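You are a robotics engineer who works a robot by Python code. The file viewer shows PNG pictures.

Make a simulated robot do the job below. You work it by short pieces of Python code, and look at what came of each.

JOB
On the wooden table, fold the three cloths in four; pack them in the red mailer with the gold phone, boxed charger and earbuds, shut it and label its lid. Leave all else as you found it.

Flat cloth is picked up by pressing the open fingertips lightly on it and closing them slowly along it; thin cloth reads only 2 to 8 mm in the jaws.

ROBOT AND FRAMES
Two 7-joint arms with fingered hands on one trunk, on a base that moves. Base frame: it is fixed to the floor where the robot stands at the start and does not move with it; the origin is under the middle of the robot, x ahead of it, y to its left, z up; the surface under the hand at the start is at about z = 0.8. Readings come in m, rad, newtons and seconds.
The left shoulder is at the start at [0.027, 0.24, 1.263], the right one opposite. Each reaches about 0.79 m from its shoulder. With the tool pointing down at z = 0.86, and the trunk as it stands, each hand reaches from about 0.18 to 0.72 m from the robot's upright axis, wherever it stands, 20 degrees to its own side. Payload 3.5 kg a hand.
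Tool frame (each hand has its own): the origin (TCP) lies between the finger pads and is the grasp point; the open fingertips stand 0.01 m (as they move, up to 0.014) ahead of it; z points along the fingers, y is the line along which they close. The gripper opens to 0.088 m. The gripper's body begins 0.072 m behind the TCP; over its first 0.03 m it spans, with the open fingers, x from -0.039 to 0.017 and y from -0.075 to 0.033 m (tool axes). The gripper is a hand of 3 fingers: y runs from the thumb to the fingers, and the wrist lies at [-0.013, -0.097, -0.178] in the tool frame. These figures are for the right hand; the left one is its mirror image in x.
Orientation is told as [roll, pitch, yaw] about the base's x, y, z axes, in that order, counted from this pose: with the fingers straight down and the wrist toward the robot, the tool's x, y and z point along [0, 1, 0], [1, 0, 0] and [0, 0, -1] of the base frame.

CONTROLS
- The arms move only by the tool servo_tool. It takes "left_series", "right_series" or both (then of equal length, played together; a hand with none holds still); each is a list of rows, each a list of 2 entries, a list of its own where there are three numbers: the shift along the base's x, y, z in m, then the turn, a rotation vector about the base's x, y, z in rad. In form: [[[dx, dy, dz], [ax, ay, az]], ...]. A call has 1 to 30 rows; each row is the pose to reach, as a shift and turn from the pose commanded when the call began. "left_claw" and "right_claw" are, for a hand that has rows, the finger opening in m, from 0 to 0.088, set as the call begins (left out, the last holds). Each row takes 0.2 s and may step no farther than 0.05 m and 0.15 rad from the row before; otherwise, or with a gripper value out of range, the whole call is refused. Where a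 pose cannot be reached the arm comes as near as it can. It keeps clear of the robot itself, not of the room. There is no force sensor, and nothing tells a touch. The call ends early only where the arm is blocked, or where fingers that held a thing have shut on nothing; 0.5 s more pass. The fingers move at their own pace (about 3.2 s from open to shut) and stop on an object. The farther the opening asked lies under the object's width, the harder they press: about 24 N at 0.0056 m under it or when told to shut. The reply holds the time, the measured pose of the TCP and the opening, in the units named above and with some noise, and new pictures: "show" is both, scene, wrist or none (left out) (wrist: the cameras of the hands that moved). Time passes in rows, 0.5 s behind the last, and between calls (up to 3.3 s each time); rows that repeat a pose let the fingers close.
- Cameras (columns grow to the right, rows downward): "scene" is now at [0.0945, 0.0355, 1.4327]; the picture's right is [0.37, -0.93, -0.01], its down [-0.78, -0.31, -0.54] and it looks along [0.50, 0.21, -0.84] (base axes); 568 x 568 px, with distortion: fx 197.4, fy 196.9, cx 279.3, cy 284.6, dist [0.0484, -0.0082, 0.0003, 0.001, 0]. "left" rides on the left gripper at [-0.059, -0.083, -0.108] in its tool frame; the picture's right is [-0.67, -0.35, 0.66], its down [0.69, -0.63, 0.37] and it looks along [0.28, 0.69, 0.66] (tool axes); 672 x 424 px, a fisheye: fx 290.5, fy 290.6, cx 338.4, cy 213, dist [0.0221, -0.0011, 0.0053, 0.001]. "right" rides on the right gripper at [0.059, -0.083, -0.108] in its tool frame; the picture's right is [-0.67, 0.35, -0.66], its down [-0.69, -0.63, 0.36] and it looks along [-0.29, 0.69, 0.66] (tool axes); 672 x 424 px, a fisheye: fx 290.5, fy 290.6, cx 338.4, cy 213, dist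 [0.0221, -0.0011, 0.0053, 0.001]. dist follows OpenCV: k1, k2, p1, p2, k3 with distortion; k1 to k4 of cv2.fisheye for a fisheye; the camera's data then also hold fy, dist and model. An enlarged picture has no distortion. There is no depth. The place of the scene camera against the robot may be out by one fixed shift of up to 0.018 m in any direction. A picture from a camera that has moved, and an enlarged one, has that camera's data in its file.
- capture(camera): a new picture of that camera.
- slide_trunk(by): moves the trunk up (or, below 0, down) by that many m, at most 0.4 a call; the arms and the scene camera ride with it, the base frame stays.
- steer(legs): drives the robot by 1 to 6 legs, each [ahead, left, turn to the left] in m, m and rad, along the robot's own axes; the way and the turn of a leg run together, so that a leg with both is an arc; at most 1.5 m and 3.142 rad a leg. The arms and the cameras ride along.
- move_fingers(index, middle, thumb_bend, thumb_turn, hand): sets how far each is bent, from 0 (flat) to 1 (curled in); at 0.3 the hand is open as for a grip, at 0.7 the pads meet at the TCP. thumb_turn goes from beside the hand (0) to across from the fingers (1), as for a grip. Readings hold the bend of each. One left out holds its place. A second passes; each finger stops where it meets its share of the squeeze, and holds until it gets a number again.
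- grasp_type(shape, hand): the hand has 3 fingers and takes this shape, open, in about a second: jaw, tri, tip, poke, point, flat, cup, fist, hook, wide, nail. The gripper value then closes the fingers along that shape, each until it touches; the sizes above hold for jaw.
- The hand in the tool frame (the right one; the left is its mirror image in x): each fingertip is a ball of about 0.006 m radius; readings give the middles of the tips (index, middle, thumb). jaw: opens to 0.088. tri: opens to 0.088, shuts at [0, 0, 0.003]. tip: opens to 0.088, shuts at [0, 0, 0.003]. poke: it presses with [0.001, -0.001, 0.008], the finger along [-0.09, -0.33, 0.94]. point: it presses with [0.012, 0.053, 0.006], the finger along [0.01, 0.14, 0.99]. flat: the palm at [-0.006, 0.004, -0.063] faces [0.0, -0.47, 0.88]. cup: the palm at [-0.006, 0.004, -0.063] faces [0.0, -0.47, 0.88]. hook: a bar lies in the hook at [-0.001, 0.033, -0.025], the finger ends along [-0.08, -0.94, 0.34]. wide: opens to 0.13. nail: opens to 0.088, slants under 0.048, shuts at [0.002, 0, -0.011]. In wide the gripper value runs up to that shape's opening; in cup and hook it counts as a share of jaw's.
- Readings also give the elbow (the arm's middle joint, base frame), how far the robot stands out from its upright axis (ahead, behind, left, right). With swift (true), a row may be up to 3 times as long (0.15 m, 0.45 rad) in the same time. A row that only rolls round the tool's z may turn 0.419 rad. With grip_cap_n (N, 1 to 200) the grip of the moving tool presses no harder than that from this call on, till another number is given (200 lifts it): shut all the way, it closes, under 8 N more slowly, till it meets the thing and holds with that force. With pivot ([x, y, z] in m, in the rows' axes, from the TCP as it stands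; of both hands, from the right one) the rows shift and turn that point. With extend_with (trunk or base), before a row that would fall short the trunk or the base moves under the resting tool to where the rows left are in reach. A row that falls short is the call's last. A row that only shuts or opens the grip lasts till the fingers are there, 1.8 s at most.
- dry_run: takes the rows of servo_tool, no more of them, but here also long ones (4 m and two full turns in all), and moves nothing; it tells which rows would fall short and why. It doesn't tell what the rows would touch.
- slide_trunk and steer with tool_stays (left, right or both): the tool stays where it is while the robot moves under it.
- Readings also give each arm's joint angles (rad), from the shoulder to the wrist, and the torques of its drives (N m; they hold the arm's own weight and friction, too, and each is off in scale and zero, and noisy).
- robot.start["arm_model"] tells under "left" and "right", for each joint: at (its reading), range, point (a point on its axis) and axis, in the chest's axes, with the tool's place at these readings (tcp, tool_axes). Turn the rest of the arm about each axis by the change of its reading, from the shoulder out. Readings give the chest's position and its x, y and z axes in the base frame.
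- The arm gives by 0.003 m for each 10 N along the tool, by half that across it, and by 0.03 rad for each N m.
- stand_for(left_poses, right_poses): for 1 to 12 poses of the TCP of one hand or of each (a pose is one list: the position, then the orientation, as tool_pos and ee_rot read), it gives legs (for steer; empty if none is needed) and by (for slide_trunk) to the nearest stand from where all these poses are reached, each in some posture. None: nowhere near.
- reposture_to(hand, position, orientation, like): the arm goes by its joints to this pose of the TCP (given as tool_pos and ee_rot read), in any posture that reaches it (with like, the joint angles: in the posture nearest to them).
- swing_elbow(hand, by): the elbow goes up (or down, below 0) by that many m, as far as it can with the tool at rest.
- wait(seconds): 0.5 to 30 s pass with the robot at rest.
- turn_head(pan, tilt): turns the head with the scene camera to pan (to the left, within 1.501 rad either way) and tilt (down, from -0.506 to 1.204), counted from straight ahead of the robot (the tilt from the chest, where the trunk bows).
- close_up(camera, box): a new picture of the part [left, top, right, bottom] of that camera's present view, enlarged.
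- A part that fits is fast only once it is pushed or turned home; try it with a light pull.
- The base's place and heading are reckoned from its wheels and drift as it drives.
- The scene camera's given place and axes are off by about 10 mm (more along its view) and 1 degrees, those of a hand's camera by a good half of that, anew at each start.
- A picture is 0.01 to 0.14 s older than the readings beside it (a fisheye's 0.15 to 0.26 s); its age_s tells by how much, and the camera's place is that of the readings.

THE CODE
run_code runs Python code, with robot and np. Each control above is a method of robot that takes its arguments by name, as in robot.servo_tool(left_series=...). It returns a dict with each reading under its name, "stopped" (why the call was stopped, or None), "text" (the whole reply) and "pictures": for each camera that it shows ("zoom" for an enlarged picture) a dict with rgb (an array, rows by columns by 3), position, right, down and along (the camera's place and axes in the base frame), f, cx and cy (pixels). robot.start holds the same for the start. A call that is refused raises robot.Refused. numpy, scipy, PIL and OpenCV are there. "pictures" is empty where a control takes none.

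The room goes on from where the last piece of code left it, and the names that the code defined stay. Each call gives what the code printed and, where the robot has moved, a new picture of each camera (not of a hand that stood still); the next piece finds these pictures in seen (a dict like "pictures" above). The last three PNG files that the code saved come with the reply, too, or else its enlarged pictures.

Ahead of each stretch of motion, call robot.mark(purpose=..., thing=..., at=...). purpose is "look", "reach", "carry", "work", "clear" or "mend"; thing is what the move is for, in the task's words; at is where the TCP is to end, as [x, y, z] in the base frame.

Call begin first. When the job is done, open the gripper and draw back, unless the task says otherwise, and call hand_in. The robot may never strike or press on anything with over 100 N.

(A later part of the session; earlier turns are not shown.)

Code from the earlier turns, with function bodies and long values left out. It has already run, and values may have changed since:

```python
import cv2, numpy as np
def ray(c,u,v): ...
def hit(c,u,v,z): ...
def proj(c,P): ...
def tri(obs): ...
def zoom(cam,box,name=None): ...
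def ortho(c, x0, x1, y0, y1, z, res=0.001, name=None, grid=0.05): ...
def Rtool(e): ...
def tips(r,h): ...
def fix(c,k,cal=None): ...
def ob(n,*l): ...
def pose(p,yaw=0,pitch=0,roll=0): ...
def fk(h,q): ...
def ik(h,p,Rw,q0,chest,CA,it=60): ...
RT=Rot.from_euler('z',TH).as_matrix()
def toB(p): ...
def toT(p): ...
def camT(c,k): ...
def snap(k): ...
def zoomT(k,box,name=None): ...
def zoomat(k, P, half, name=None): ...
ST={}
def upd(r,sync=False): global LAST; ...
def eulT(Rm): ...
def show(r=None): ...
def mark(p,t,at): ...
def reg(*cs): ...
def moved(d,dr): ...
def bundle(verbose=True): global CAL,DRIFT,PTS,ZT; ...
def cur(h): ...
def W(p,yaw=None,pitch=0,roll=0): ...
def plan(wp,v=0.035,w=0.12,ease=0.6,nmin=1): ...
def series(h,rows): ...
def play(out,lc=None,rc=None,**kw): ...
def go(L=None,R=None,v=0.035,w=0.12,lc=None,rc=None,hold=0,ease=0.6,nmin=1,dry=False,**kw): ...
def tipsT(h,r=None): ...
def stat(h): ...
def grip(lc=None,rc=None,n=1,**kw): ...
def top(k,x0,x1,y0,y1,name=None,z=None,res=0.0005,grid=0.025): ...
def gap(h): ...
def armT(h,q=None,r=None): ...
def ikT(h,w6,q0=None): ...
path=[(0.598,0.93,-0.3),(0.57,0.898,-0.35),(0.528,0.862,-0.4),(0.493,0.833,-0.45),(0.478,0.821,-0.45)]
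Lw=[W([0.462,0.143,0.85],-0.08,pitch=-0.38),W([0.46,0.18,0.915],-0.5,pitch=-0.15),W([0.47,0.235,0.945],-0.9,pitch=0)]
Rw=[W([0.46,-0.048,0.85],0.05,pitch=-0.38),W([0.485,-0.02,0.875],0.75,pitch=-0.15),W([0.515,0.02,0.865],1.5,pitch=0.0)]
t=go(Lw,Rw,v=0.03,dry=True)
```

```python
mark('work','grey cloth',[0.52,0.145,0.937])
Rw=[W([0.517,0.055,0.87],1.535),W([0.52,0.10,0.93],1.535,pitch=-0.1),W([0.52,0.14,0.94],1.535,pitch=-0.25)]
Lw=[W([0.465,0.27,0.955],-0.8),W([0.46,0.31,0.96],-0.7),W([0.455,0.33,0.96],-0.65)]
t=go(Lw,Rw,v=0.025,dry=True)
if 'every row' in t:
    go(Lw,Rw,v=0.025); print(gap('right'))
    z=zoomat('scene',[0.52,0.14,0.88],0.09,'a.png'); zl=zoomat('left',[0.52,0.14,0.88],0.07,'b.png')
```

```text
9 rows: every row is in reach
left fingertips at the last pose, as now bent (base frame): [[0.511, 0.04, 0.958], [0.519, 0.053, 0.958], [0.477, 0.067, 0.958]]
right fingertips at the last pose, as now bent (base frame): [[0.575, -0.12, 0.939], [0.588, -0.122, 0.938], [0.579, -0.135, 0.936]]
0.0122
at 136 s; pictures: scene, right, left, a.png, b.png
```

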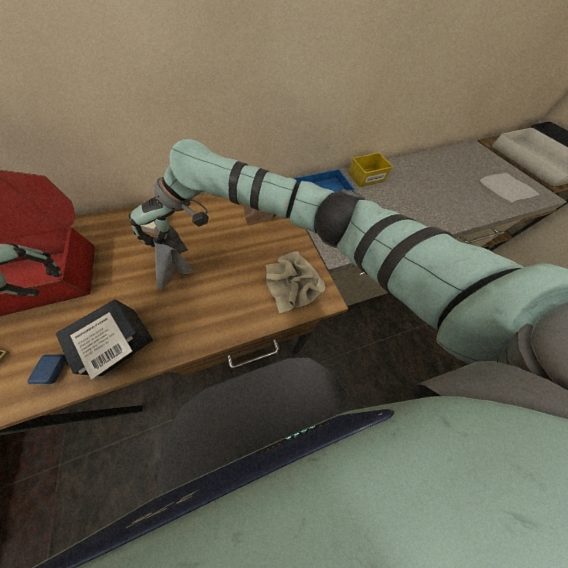

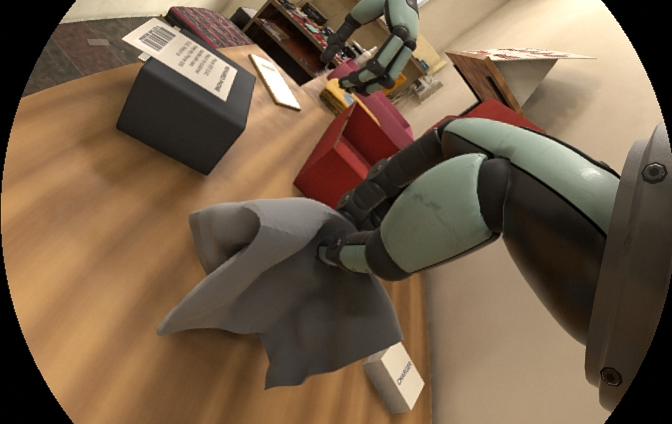

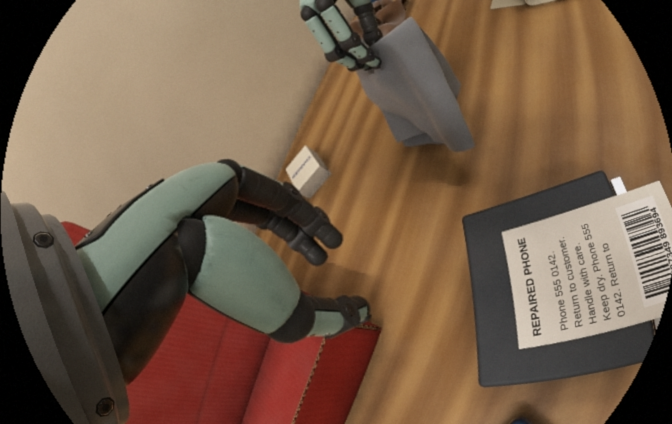

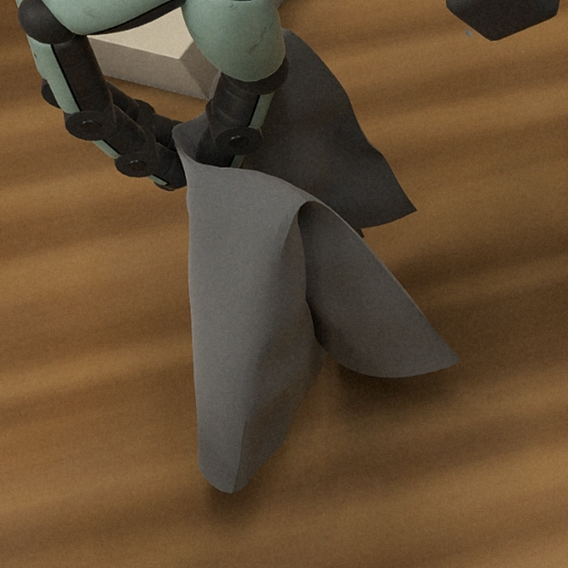

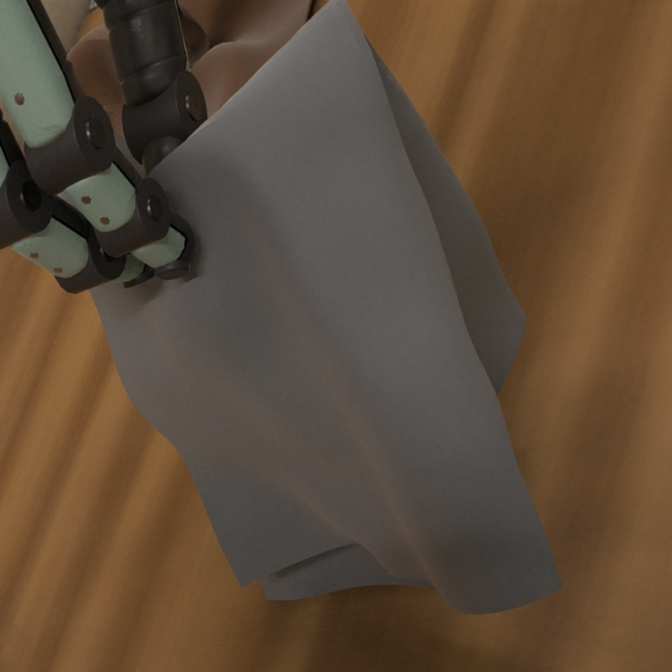

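```python
mark('work','grey cloth',[0.52,0.172,0.826])
path=[(0.07,0.945,0.0),(0.045,0.93,0.1),(0.075,0.897,0.12),(0.115,0.864,0.15),(0.152,0.838,0.15),(0.174,0.826,0.15)]
Rw=[W([0.52,y,z_],1.55,pitch=p) for y,z_,p in path]
t=go(R=Rw,v=0.018,dry=True)
```

```text
17 rows: right hand would fall short: row 16, 17 (row 16: the arm is stretched; short by 0.007 m and 0.0 rad; the last pose is in reach with the trunk moved by -0.1 m; with extend_with the robot looks for a place from which the rows are in reach)
right fingertips at the last pose, as now bent (base frame): [[0.571, -0.087, 0.822], [0.585, -0.09, 0.823], [0.575, -0.101, 0.825]]
at 136 s; pictures: scene
```

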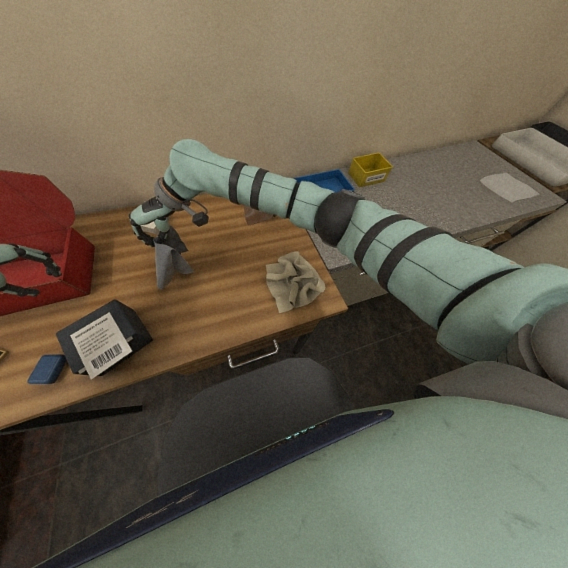

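```python
path=[(0.06,0.945,0.0),(0.035,0.93,0.05),(0.065,0.897,0.08),(0.105,0.864,0.08),(0.142,0.838,0.08),(0.163,0.826,0.08)]
Rw=[W([0.515,y,z_],1.55,pitch=p) for y,z_,p in path]
t=go(R=Rw,v=0.018,dry=True)
if 'every row' in t:
    go(R=Rw,v=0.018); print(gap('right'))
    z=zoomat('scene',[0.52,0.11,0.82],0.08,'a.png'); zl=zoomat('right',[0.52,0.11,0.81],0.07,'b.png'); top('scene',0.42,0.66,-0.03,0.23,'c.png')
```

```text
18 rows: every row is in reach
right fingertips at the last pose, as now bent (base frame): [[0.567, -0.098, 0.822], [0.581, -0.101, 0.823], [0.571, -0.112, 0.825]]
0.0122
at 142 s; pictures: scene, right, a.png, b.png, c.png
```

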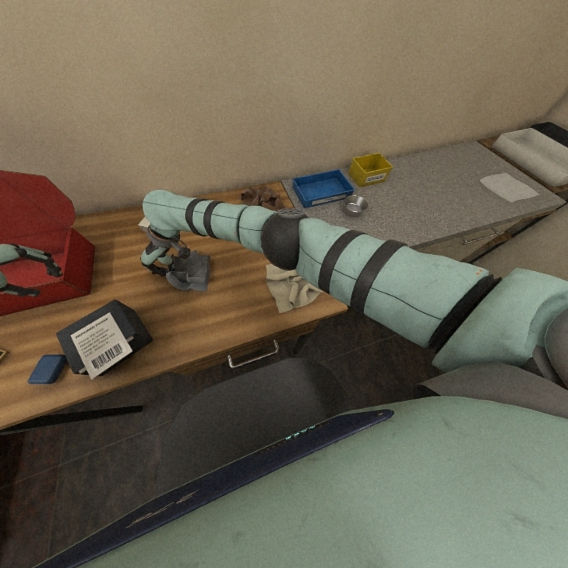

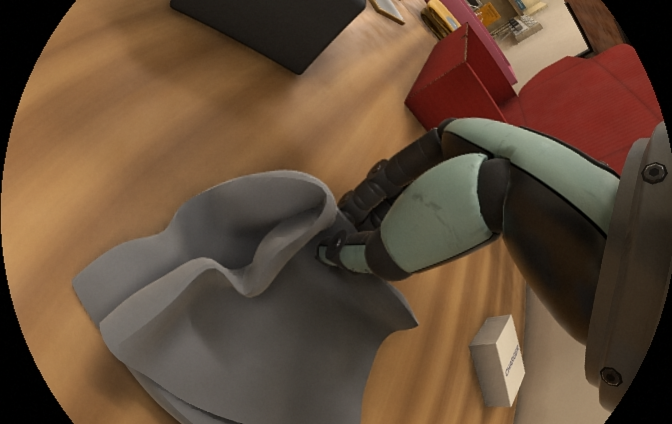

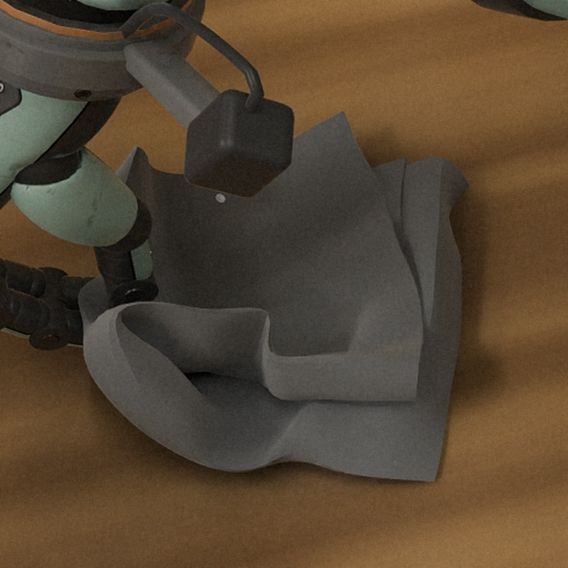

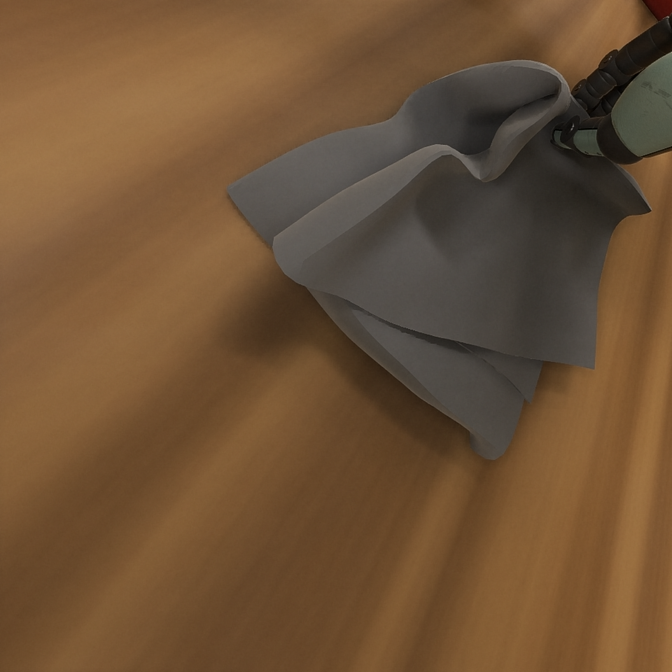

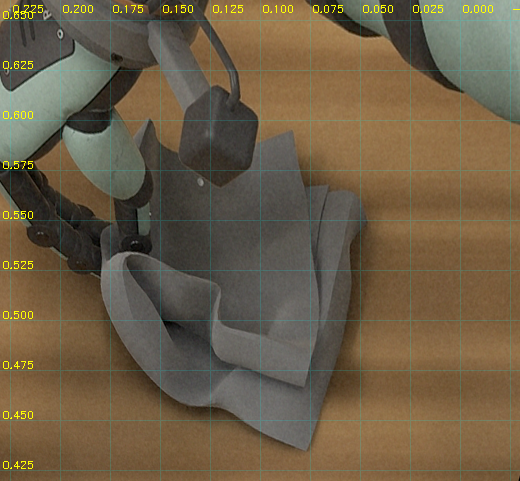

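```python
mark('clear','grey cloth',[0.50,0.06,0.91])
go(R=[W([0.515,0.166,0.826],1.55,pitch=0.08)],rc=0.03,nmin=4)
go(R=[W([0.515,0.165,0.865],1.5,pitch=0.0),W([0.50,0.10,0.905],1.1),W([0.48,0.02,0.91],0.8)],v=0.03)
z=zoomat('scene',[0.52,0.11,0.82],0.08,'a.png'); zl=zoomat('left',[0.52,0.11,0.81],0.07,'b.png'); top('scene',0.42,0.66,-0.03,0.23,'c.png')
```

```text
at 146 s; pictures: scene, right, a.png, b.png, c.png
```

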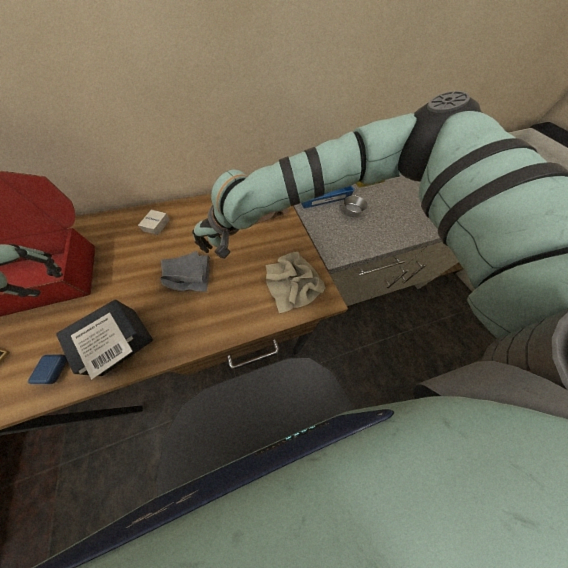

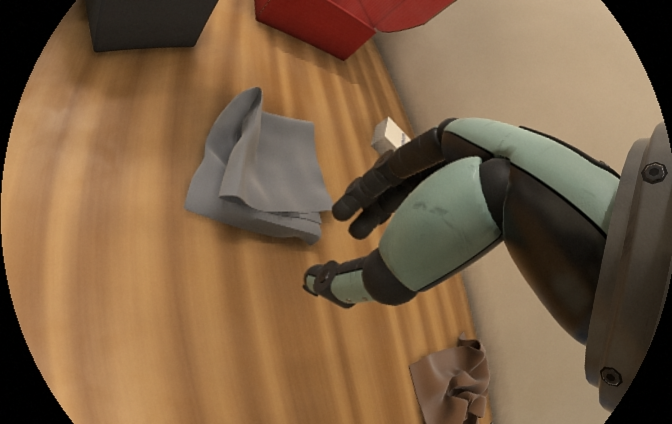

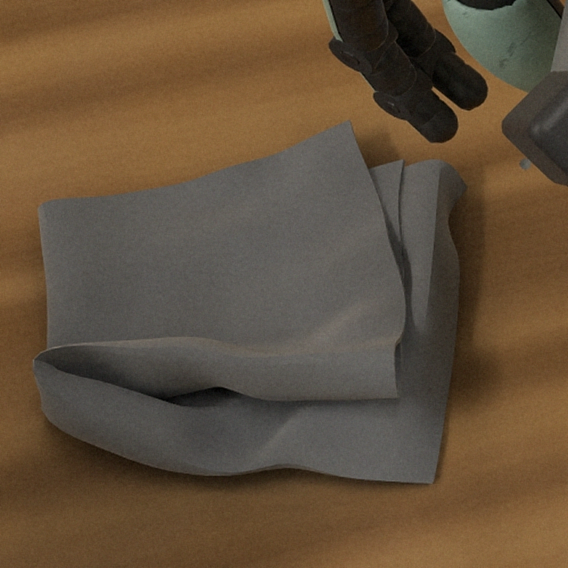

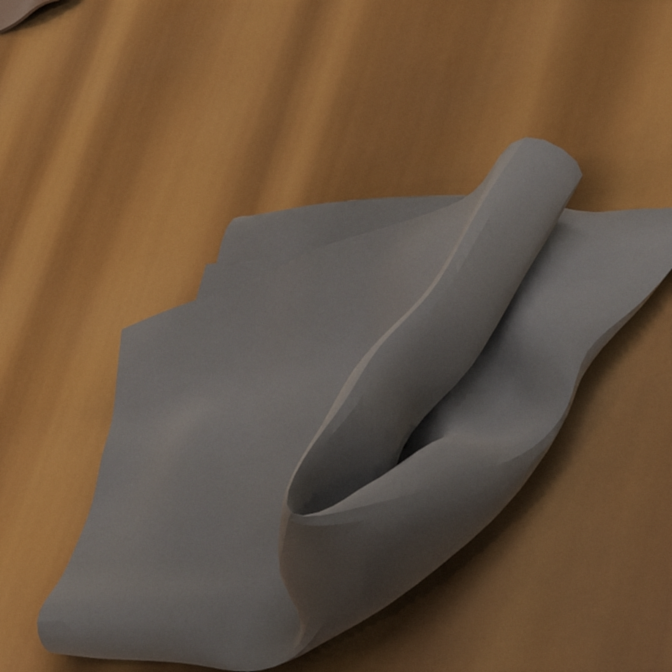

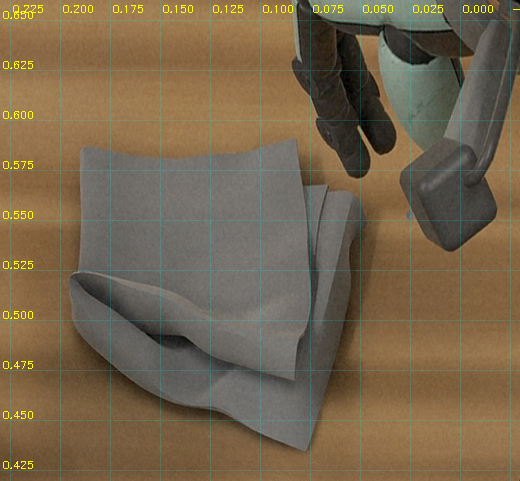

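```python
cr=camT(seen['right'],'right'); show()
print('apex',tri([(z,34,358),(zl,289,513),(cr,258,88)]))
print('top right end',tri([(z,396,340),(zl,520,139)]),tri([(z,397,397),(zl,580,175)]))
print('far left',tri([(z,40,205),(zl,40,630)]),'far right top',tri([(z,349,121),(zl,122,329),(cr,331,211)]))
zr=zoom('right',[170,70,350,260],'a.png')
```

```text
t 146.2 stopped None chest [0.0014 0.0103 1.1727]
left T [0.4546 0.3293 0.9606] cmd [0.455 0.33  0.96 ] eul [-0.005 -0.004 -0.65 ] w 0.0298 elbow [0.132 0.54  1.163] 
   q [0.548, 1.524, -0.497, 2.002, 1.812, -0.991, 0.22] tau [7.13, 10.41, 5.37, -0.14, 0.15, 0.19, -0.11]
right T [0.4792 0.0185 0.9101] cmd [0.48 0.02 0.91] eul [-0.002  0.004  0.801] w 0.0298 elbow [ 0.344 -0.324  1.177] 
   q [1.546, 0.731, -1.548, 1.815, 1.23, -0.918, 1.115] tau [9.03, 3.54, 6.14, -0.49, -0.17, 0.18, -0.1]
apex (array([0.4877, 0.1762, 0.8471]), [0.0003824822551141096, 0.00043604133736541563, 0.0008160986151346814])
top right end (array([0.4682, 0.0738, 0.8344]), [0.0014174690899928803, 0.0014174690899926995]) (array([0.4563, 0.0789, 0.8234]), [0.00011594221533484198, 0.0001159422153347903])
far left (array([0.5733, 0.1837, 0.8153]), [0.0005859969003784622, 0.000585996900378275]) far right top (array([0.5804, 0.0805, 0.8111]), [0.0016603511748372395, 0.0017051772613961098, 0.0033421604002282063])
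at 146 s; pictures: a.png
```

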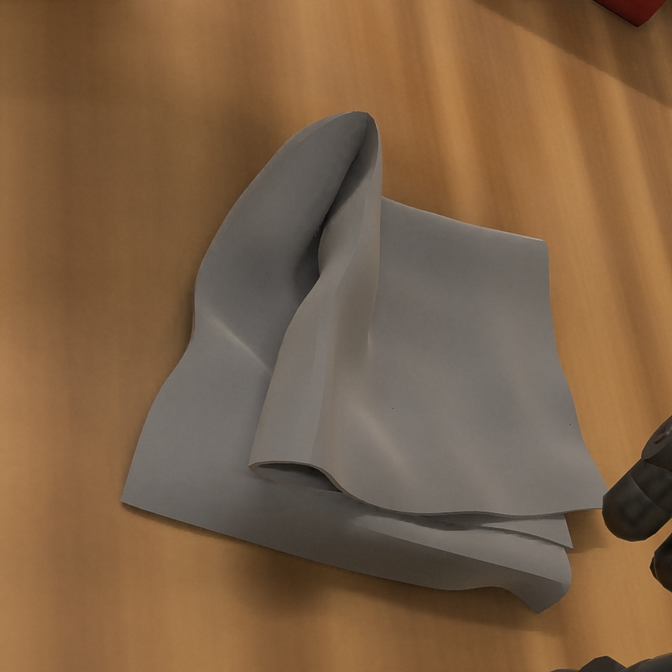

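```python
mark('work','grey cloth',[0.5375,0.154,0.8147])
Lw=[W([0.51,0.22,0.92],-0.4,pitch=0.05),W([0.542,0.154,0.865],-0.23,pitch=0.12),W([0.5385,0.154,0.8147],-0.23,pitch=0.12)]
Rw=[W([0.45,-0.08,0.92],0.65),W([0.42,-0.15,0.92],0.5),W([0.41,-0.17,0.92],0.45)]
t=go(Lw,Rw,v=[0.035,0.03,0.014],dry=True)
if 'every row' in t:
    go(Lw,Rw,v=[0.035,0.03,0.014],lc=0.024); stat('left')
    z=zoomat('right',[0.51,0.14,0.82],0.06,'a.png')
    go([W([0.5125,0.160,0.818],-0.23,pitch=0.12)],lc=0.077,nmin=10,ease=0); stat('left')
    z=zoomat('right',[0.51,0.14,0.82],0.07,'b.png'); z=zoomat('left',[0.51,0.13,0.81],0.06,'c.png')
```

```text
12 rows: every row is in reach
left fingertips at the last pose, as now bent (base frame): [[0.616, -0.12, 0.81], [0.618, -0.105, 0.81], [0.574, -0.109, 0.815]]
right fingertips at the last pose, as now bent (base frame): [[0.516, -0.432, 0.916], [0.523, -0.444, 0.917], [0.482, -0.459, 0.918]]
z cmd 0.8147 meas 0.8160 w 0.0252 tips [[-0.0061, 0.0181, 0.003], [0.0091, 0.0184, 0.0031], [-0.0005, -0.0188, 0.0018]] tau [10.64, 5.35, 3.89, 2.46, 0.22, -0.07, -0.08] eul [-0.002  0.113 -0.231]
z cmd 0.8180 meas 0.8193 w 0.0794 tips [[-0.0054, 0.0371, 0.0067], [0.0095, 0.0451, 0.0027], [0.0003, -0.0423, 0.0029]] tau [9.43, 5.66, 3.79, 2.04, 0.1, -0.02, -0.12] eul [ 0.     0.11  -0.232]
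at 152 s; pictures: scene, right, left, a.png, b.png, c.png
```

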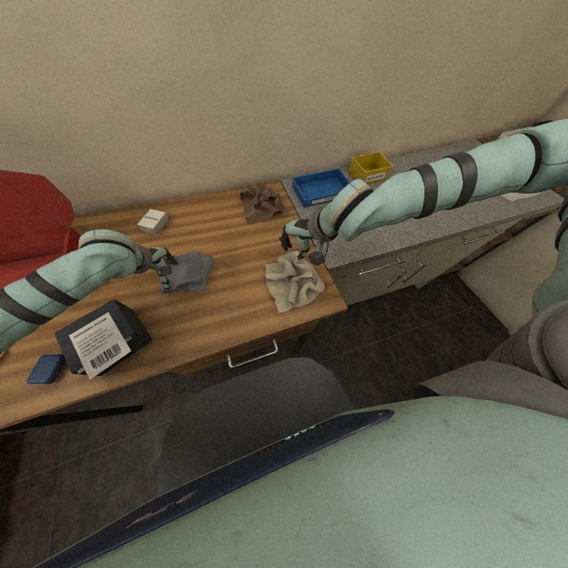

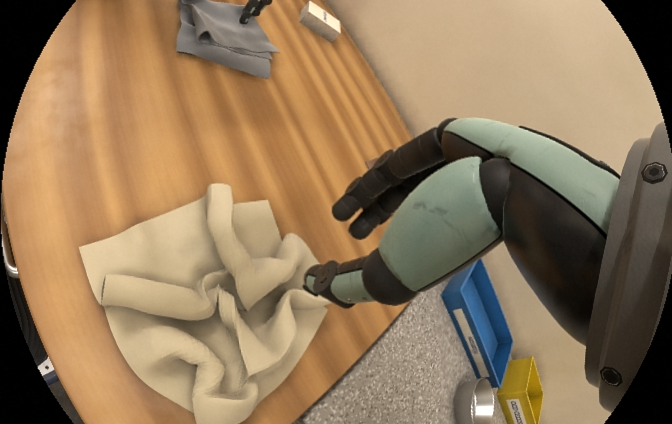

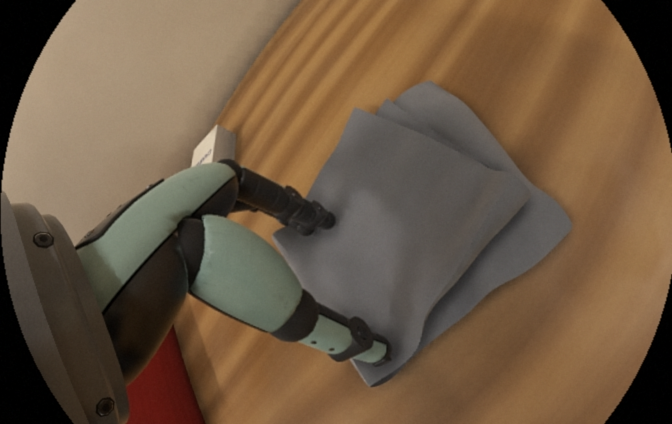

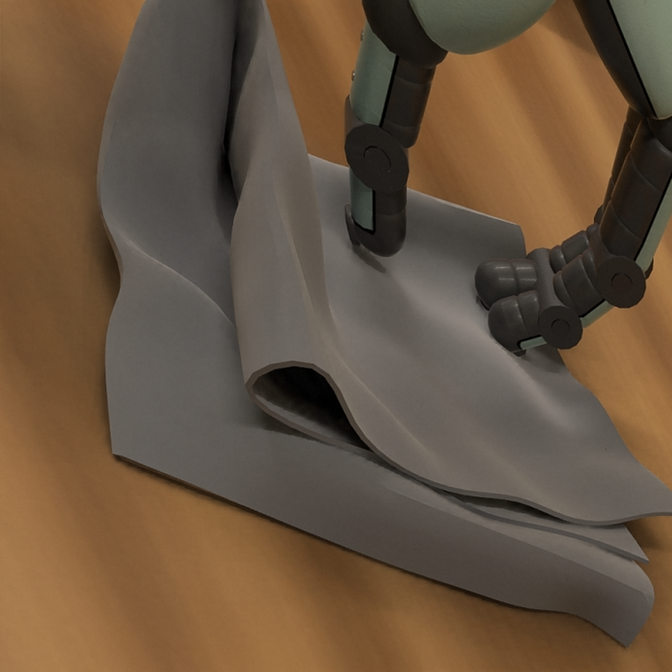

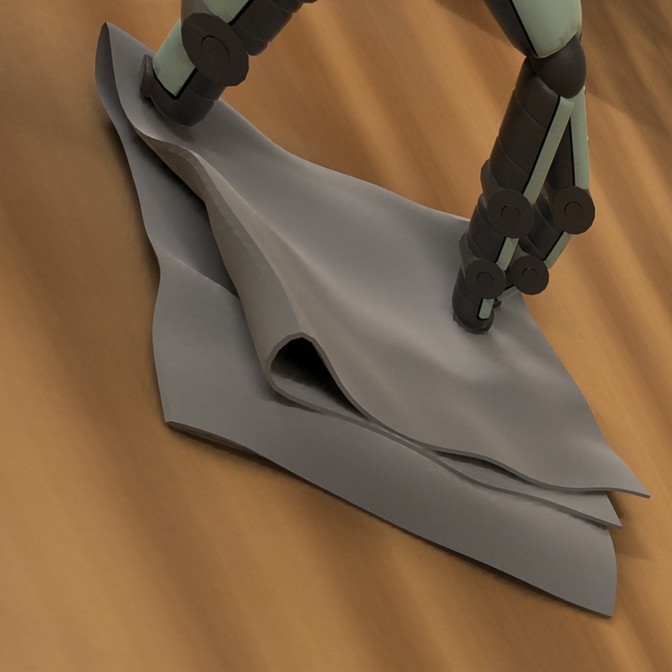

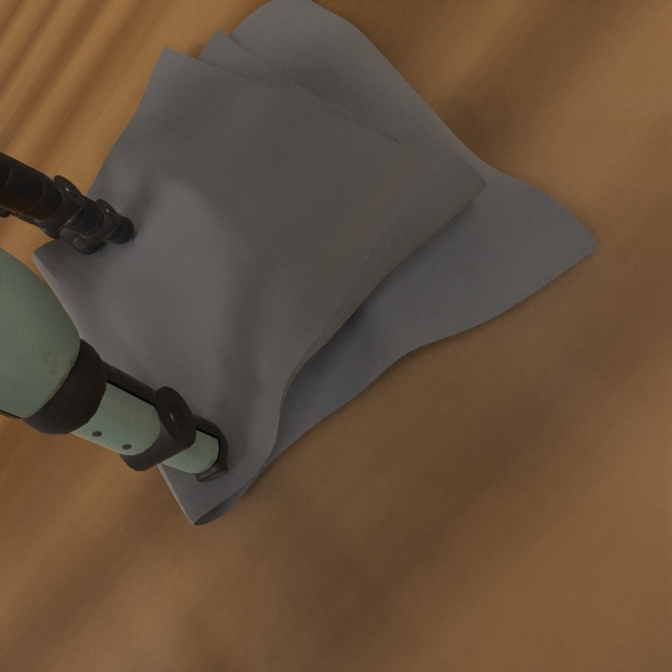

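```python
go([W([0.5125,0.160,0.8125],-0.23,pitch=-0.02)],v=0.005,hold=3); stat('left')
mark('clear','grey cloth',[0.43,0.07,0.90])
go([W([0.5125,0.160,0.85],-0.23),W([0.46,0.10,0.895],-0.4),W([0.42,0.04,0.90],-0.5)],v=0.03,lc=0.08)
top('scene',0.42,0.66,-0.03,0.23,'c.png'); z=zoomat('right',[0.51,0.13,0.82],0.075,'b.png'); z=zoomat('scene',[0.39,-0.175,0.81],0.11,'a.png')
```

```text
z cmd 0.8125 meas 0.8140 w 0.0778 tips [[-0.0056, 0.0445, 0.0026], [0.0095, 0.0439, 0.004], [-0.0007, -0.046, 0.0039]] tau [9.59, 5.48, 3.98, 2.24, -0.05, -0.11, -0.1] eul [-0.002 -0.025 -0.232]
at 156 s; pictures: scene, left, c.png, b.png, a.png
```

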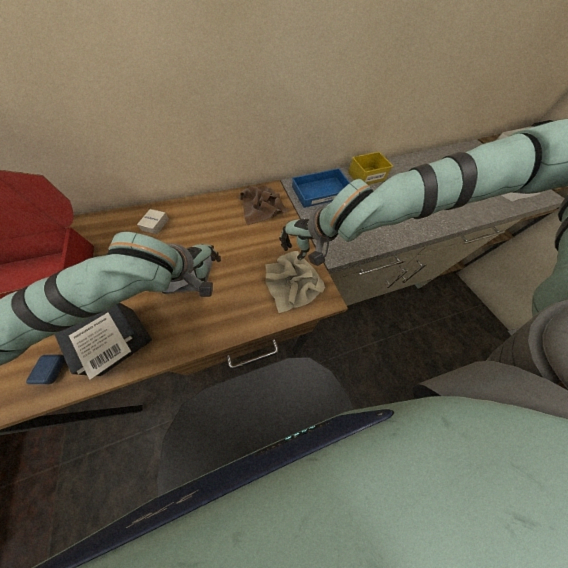

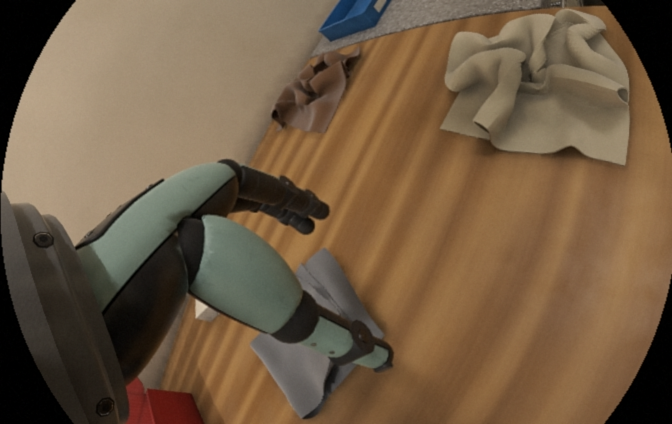

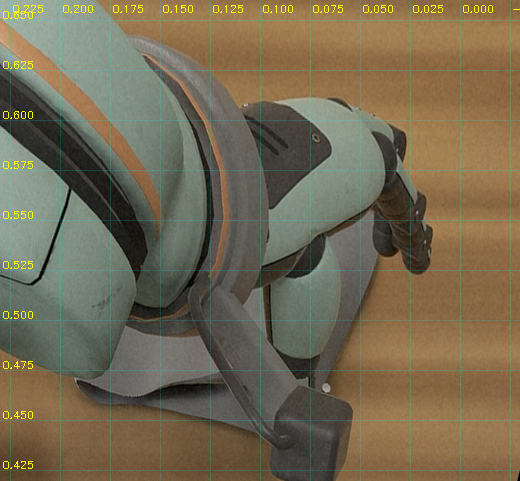

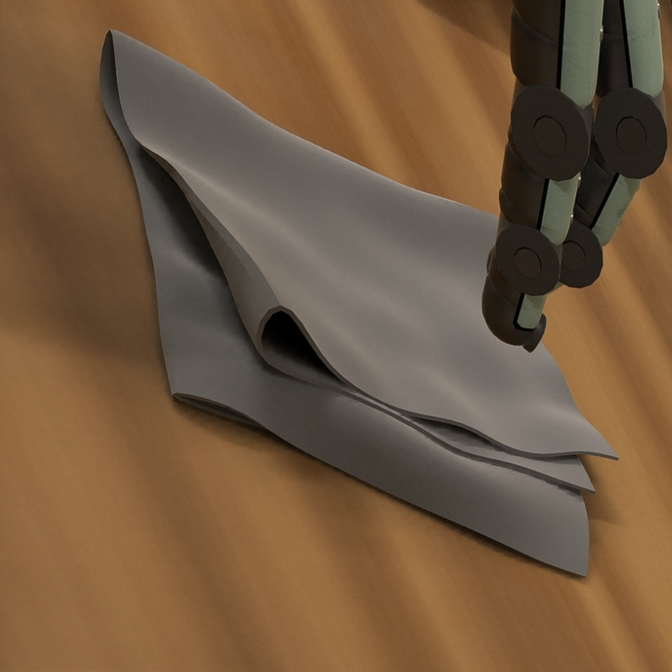

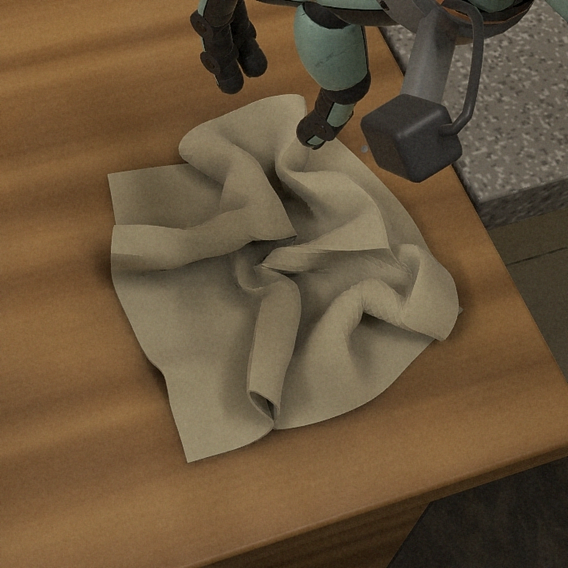

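```python
zr=zoom('right',[70,170,340,424],'a.png'); zl=zoom('left',[435,0,645,175],'b.png'); top('scene',0.26,0.56,-0.31,-0.05,'c.png',res=0.0004)
```

```text
at 156 s; pictures: a.png, b.png, c.png
```

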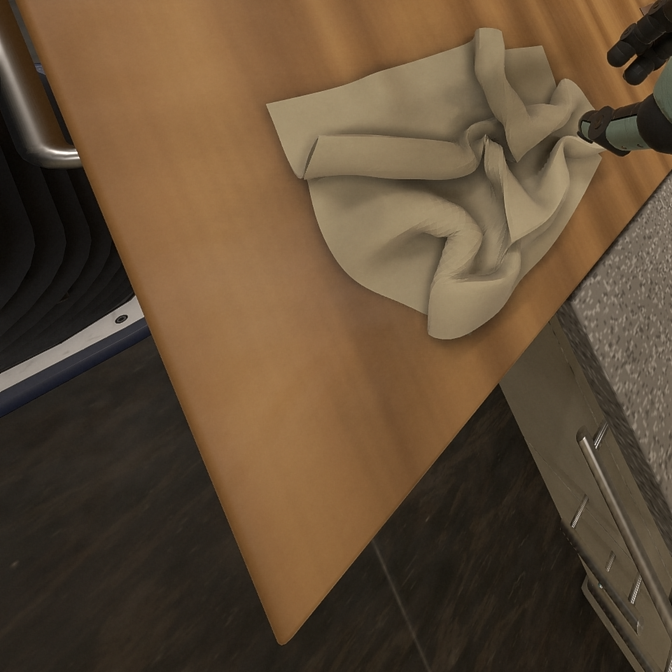

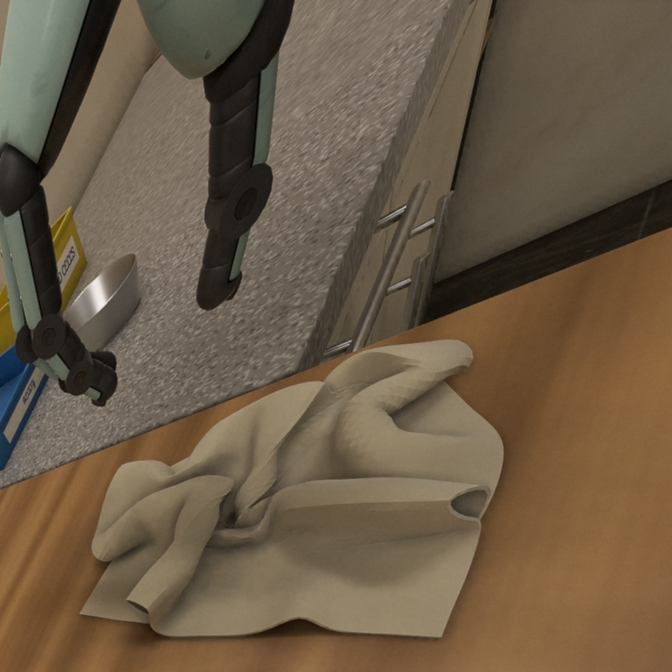

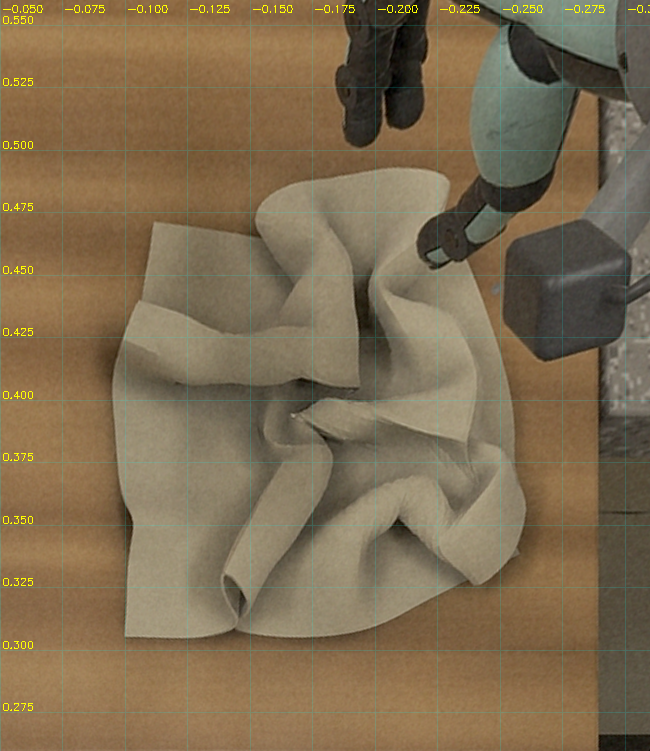

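```python
show()
mark('reach','beige cloth',[0.461,-0.124,0.809])
Lw=[W([0.45,-0.04,0.895],-0.4),W([0.464,-0.117,0.86],-0.3),W([0.461,-0.124,0.83],-0.25)]
Rw=[W([0.41,-0.25,0.925],0.55),W([0.40,-0.31,0.93],0.65),W([0.40,-0.32,0.93],0.7)]
t=go(Lw,Rw,v=0.016,dry=True)
if 'every row' in t:
    go(Lw,Rw,v=0.016,lc=0.0,rc=0.046); show()
    go([W([0.461,-0.124,0.809],-0.25)],v=0.01); stat('left'); z=zoomat('right',[0.46,-0.125,0.81],0.04,'a.png');z=zoom('left',[290,200,410,340],'b.png')
```

```text
t 156.3 stopped None chest [0.0019 0.0083 1.1707]
left T [0.4193 0.0395 0.9005] cmd [0.42 0.04 0.9 ] eul [-0.004 -0.004 -0.499] w 0.0796 elbow [0.287 0.377 1.027] 
   q [0.958, 0.682, -0.995, 2.15, 1.103, -1.71, 1.485] tau [9.76, 3.77, 4.59, 2.47, -0.23, 0.02, -0.09]
right T [ 0.4096 -0.1715  0.9199] cmd [ 0.41 -0.17  0.92] eul [0.    0.    0.452] w 0.0298 elbow [ 0.23  -0.475  1.204] 
   q [1.379, 1.361, -1.541, 2.354, 1.007, -1.021, 1.468] tau [6.38, 4.47, 5.05, 0.29, -0.21, 0.08, -0.07]
15 rows: every row is in reach
left fingertips at the last pose, as now bent (base frame): [[0.591, -0.408, 0.828], [0.593, -0.394, 0.827], [0.5, -0.389, 0.828]]
right fingertips at the last pose, as now bent (base frame): [[0.516, -0.579, 0.926], [0.526, -0.589, 0.927], [0.49, -0.613, 0.928]]
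t 159.8 stopped None chest [0.0013 0.0068 1.1723]
left T [ 0.4607 -0.1249  0.8301] cmd [ 0.461 -0.124  0.83 ] eul [ 0.    0.   -0.25] w 0.0 elbow [0.303 0.193 1.008] 
   q [1.105, 0.084, -1.157, 1.414, 0.831, -1.669, 1.714] tau [10.89, 0.07, 3.89, 3.5, -0.32, -0.03, -0.06]
right T [ 0.3996 -0.3216  0.9295] cmd [ 0.4  -0.32  0.93] eul [0.007 0.002 0.694] w 0.0444 elbow [ 0.114 -0.516  1.251] 
   q [1.365, 1.796, -1.669, 2.161, 1.787, -0.48, -0.017] tau [4.84, 4.86, 5.07, -0.54, 0.0, 0.29, -0.04]
z cmd 0.8090 meas 0.8110 w 0.0 tips [[-0.0045, -0.0001, 0.0034], [0.0092, -0.0008, 0.0031], [0.0005, -0.0059, 0.0022]] tau [9.67, 0.64, 3.16, 2.07, -0.1, -0.19, -0.14] eul [ 0.     0.    -0.252]
at 161 s; pictures: scene, right, left, a.png, b.png
```

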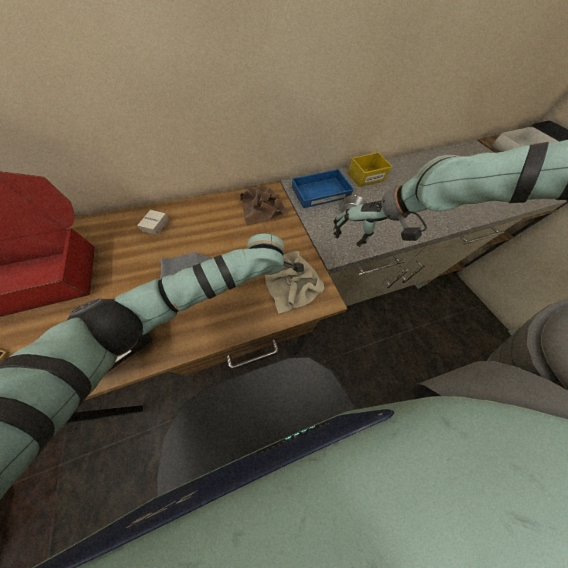

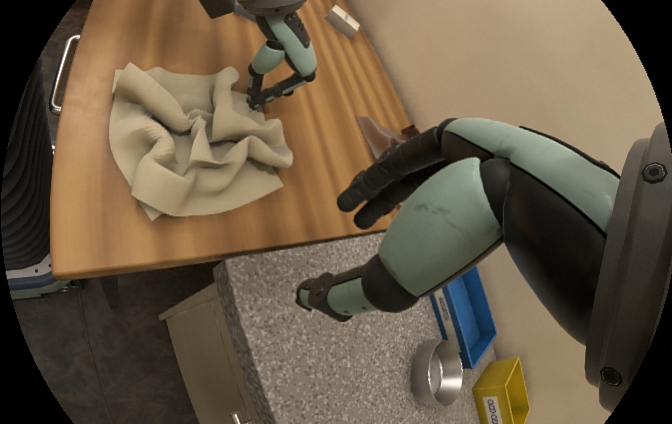

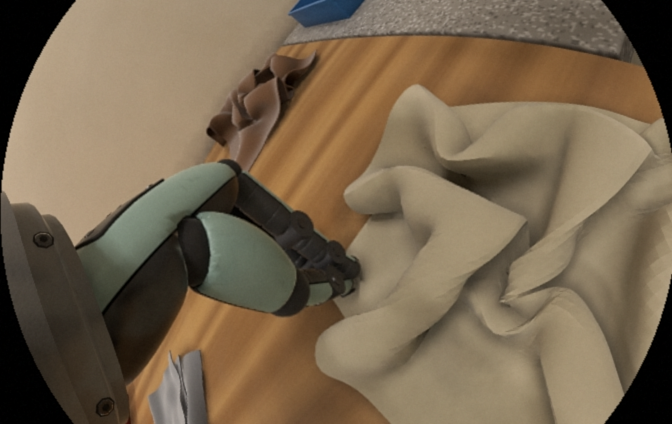

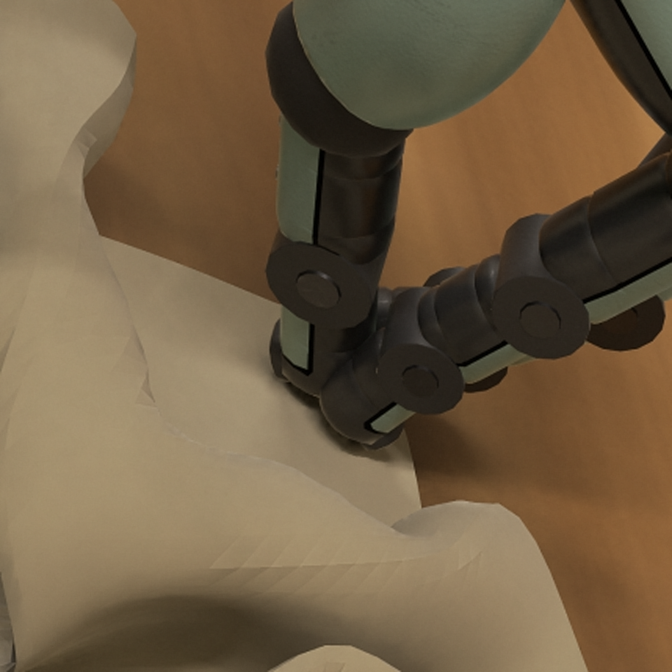

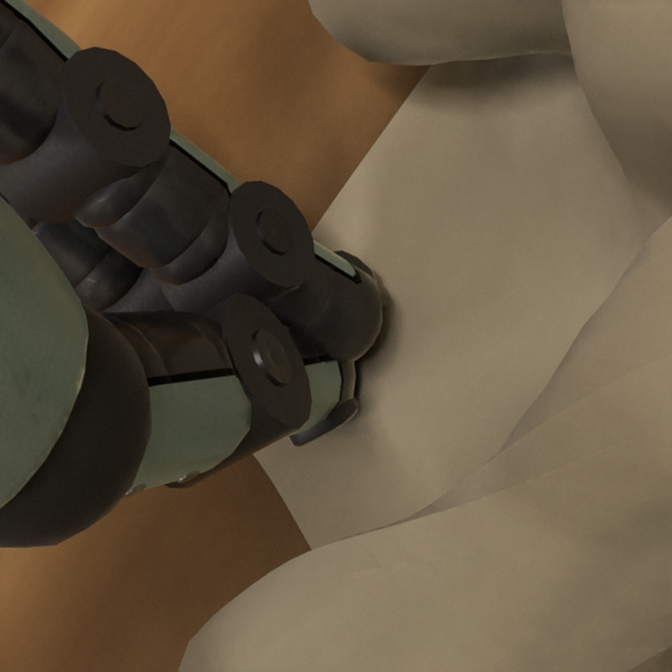

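```python
mark('work','beige cloth',[0.572,-0.018,0.809])
go([W([0.572,-0.018,0.809],-0.25)],v=0.016); stat('left')
top('right',0.26,0.66,-0.31,0.09,'a.png',res=0.0006); top('scene',0.26,0.66,-0.31,0.09,'b.png',res=0.0006)
```

```text
z cmd 0.8090 meas 0.8106 w 0.0 tips [[-0.0047, -0.002, 0.002], [0.01, -0.0014, 0.0035], [0.0027, -0.0022, 0.0013]] tau [11.8, 3.0, 3.71, 2.14, -0.17, -0.18, -0.06] eul [ 0.    0.   -0.25]
at 164 s; pictures: scene, left, a.png, b.png
```

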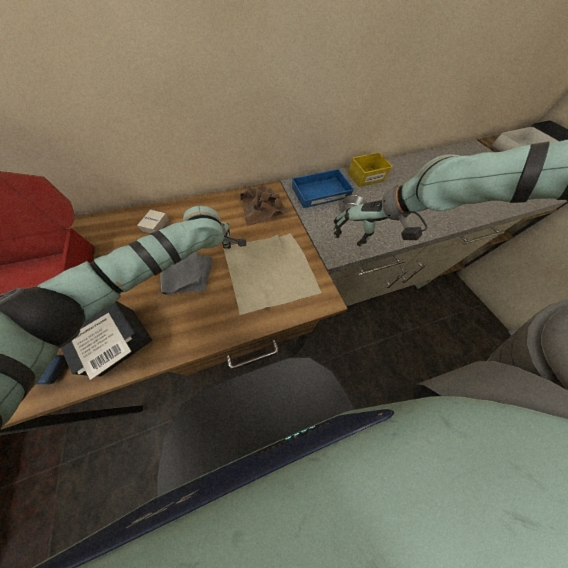

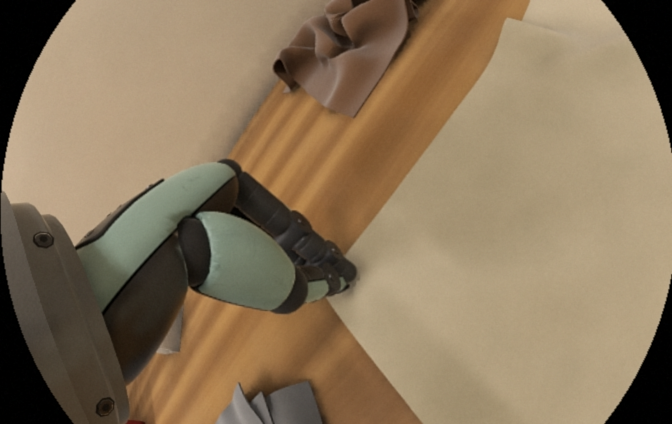

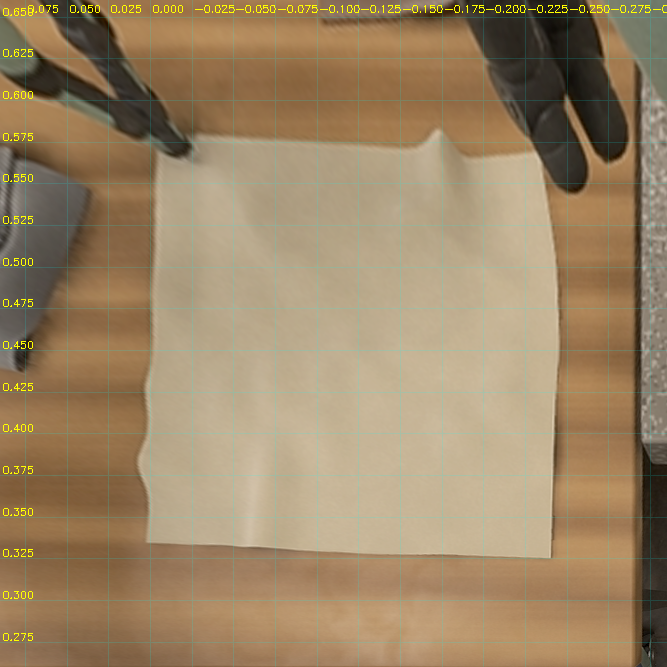

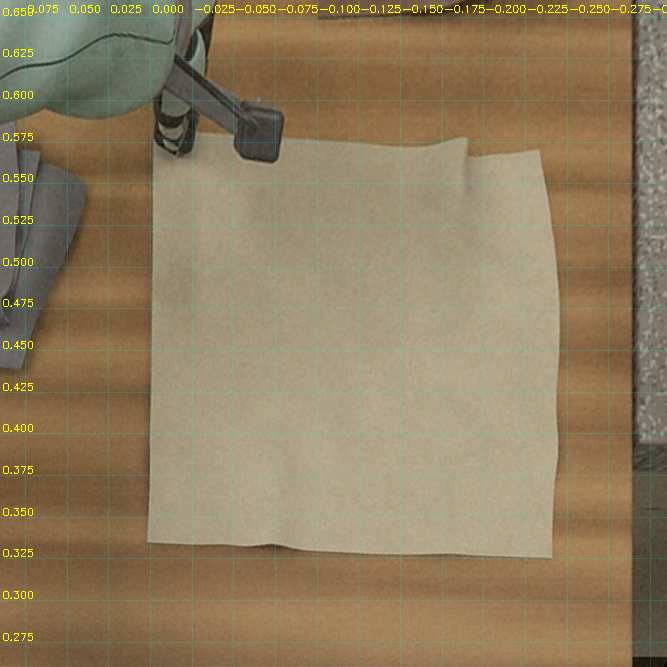

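```python
def repost(h,w6,like):
    w6=np.array(w6,float); Rb=RT@Rtool(w6[3:])
    r=upd(robot.reposture_to(hand=h,position=[float(x) for x in toB(w6[:3])],orientation=[float(x) for x in eulT(Rb)],like=[float(x) for x in like]))
    if r['stopped']: print('STOPPED',r['stopped']); upd(r,True)
    else: ST[h]=[w6[:3].copy(),Rtool(w6[3:])]
    return r
tgt=W([0.447,-0.222,0.88],-0.04)
q,e=ikT('right',tgt,[0.45,0.55,-0.35,2.05,0.6,-1.75,1.3]); print(q,e,armT('right',q)[3])
mark('reach','beige cloth',[0.447,-0.219,0.807])
repost('right',tgt,q); show()
go([W([0.568,-0.018,0.835],-0.23),W([0.50,-0.023,0.86],-0.1),W([0.4555,-0.025,0.85],-0.04)],v=0.016,lc=0.046); show()
top('scene',0.26,0.66,-0.31,0.09,'b.png',res=0.0006)
```

```text
[ 0.357   0.5705 -0.2636  2.1744  0.9632 -1.9825  1.2725] 0.0001632976417983683 [ 0.145  -0.3823  0.9245]
t 166.2 stopped None chest [0.0014 0.0083 1.1719]
left T [ 0.5714 -0.0186  0.8105] cmd [ 0.572 -0.018  0.809] eul [ 0.    0.   -0.25] w 0.0 elbow [0.324 0.258 1.033] 
   q [1.148, 0.316, -1.14, 1.234, 0.878, -1.258, 1.351] tau [11.97, 1.77, 3.57, 2.1, -0.01, -0.04, -0.05]
right T [ 0.4472 -0.2221  0.8795] cmd [ 0.447 -0.222  0.88 ] eul [ 0.002 -0.002 -0.04 ] w 0.0446 elbow [ 0.142 -0.38   0.924] 
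   q [0.349, 0.569, -0.251, 2.183, 0.967, -1.984, 1.265] tau [5.78, 4.74, 3.21, 3.26, -0.18, 0.2, -0.16]
t 169.0 stopped None chest [0.0014 0.008  1.1717]
left T [ 0.4547 -0.0259  0.8506] cmd [ 0.4555 -0.025   0.85  ] eul [-0.004 -0.004 -0.039] w 0.0444 elbow [0.303 0.273 1.001] 
   q [1.021, 0.333, -1.117, 1.765, 0.965, -1.969, 2.011] tau [10.79, 0.46, 4.42, 2.84, -0.3, -0.24, -0.05]
right T [ 0.4476 -0.2218  0.8798] cmd [ 0.447 -0.222  0.88 ] eul [ 0.003  0.    -0.04 ] w 0.0446 elbow [ 0.143 -0.38   0.925] 
   q [0.353, 0.569, -0.251, 2.182, 0.97, -1.986, 1.271] tau [5.86, 4.31, 3.5, 2.96, -0.15, 0.13, -0.07]
at 169 s; pictures: scene, right, left, b.png
```

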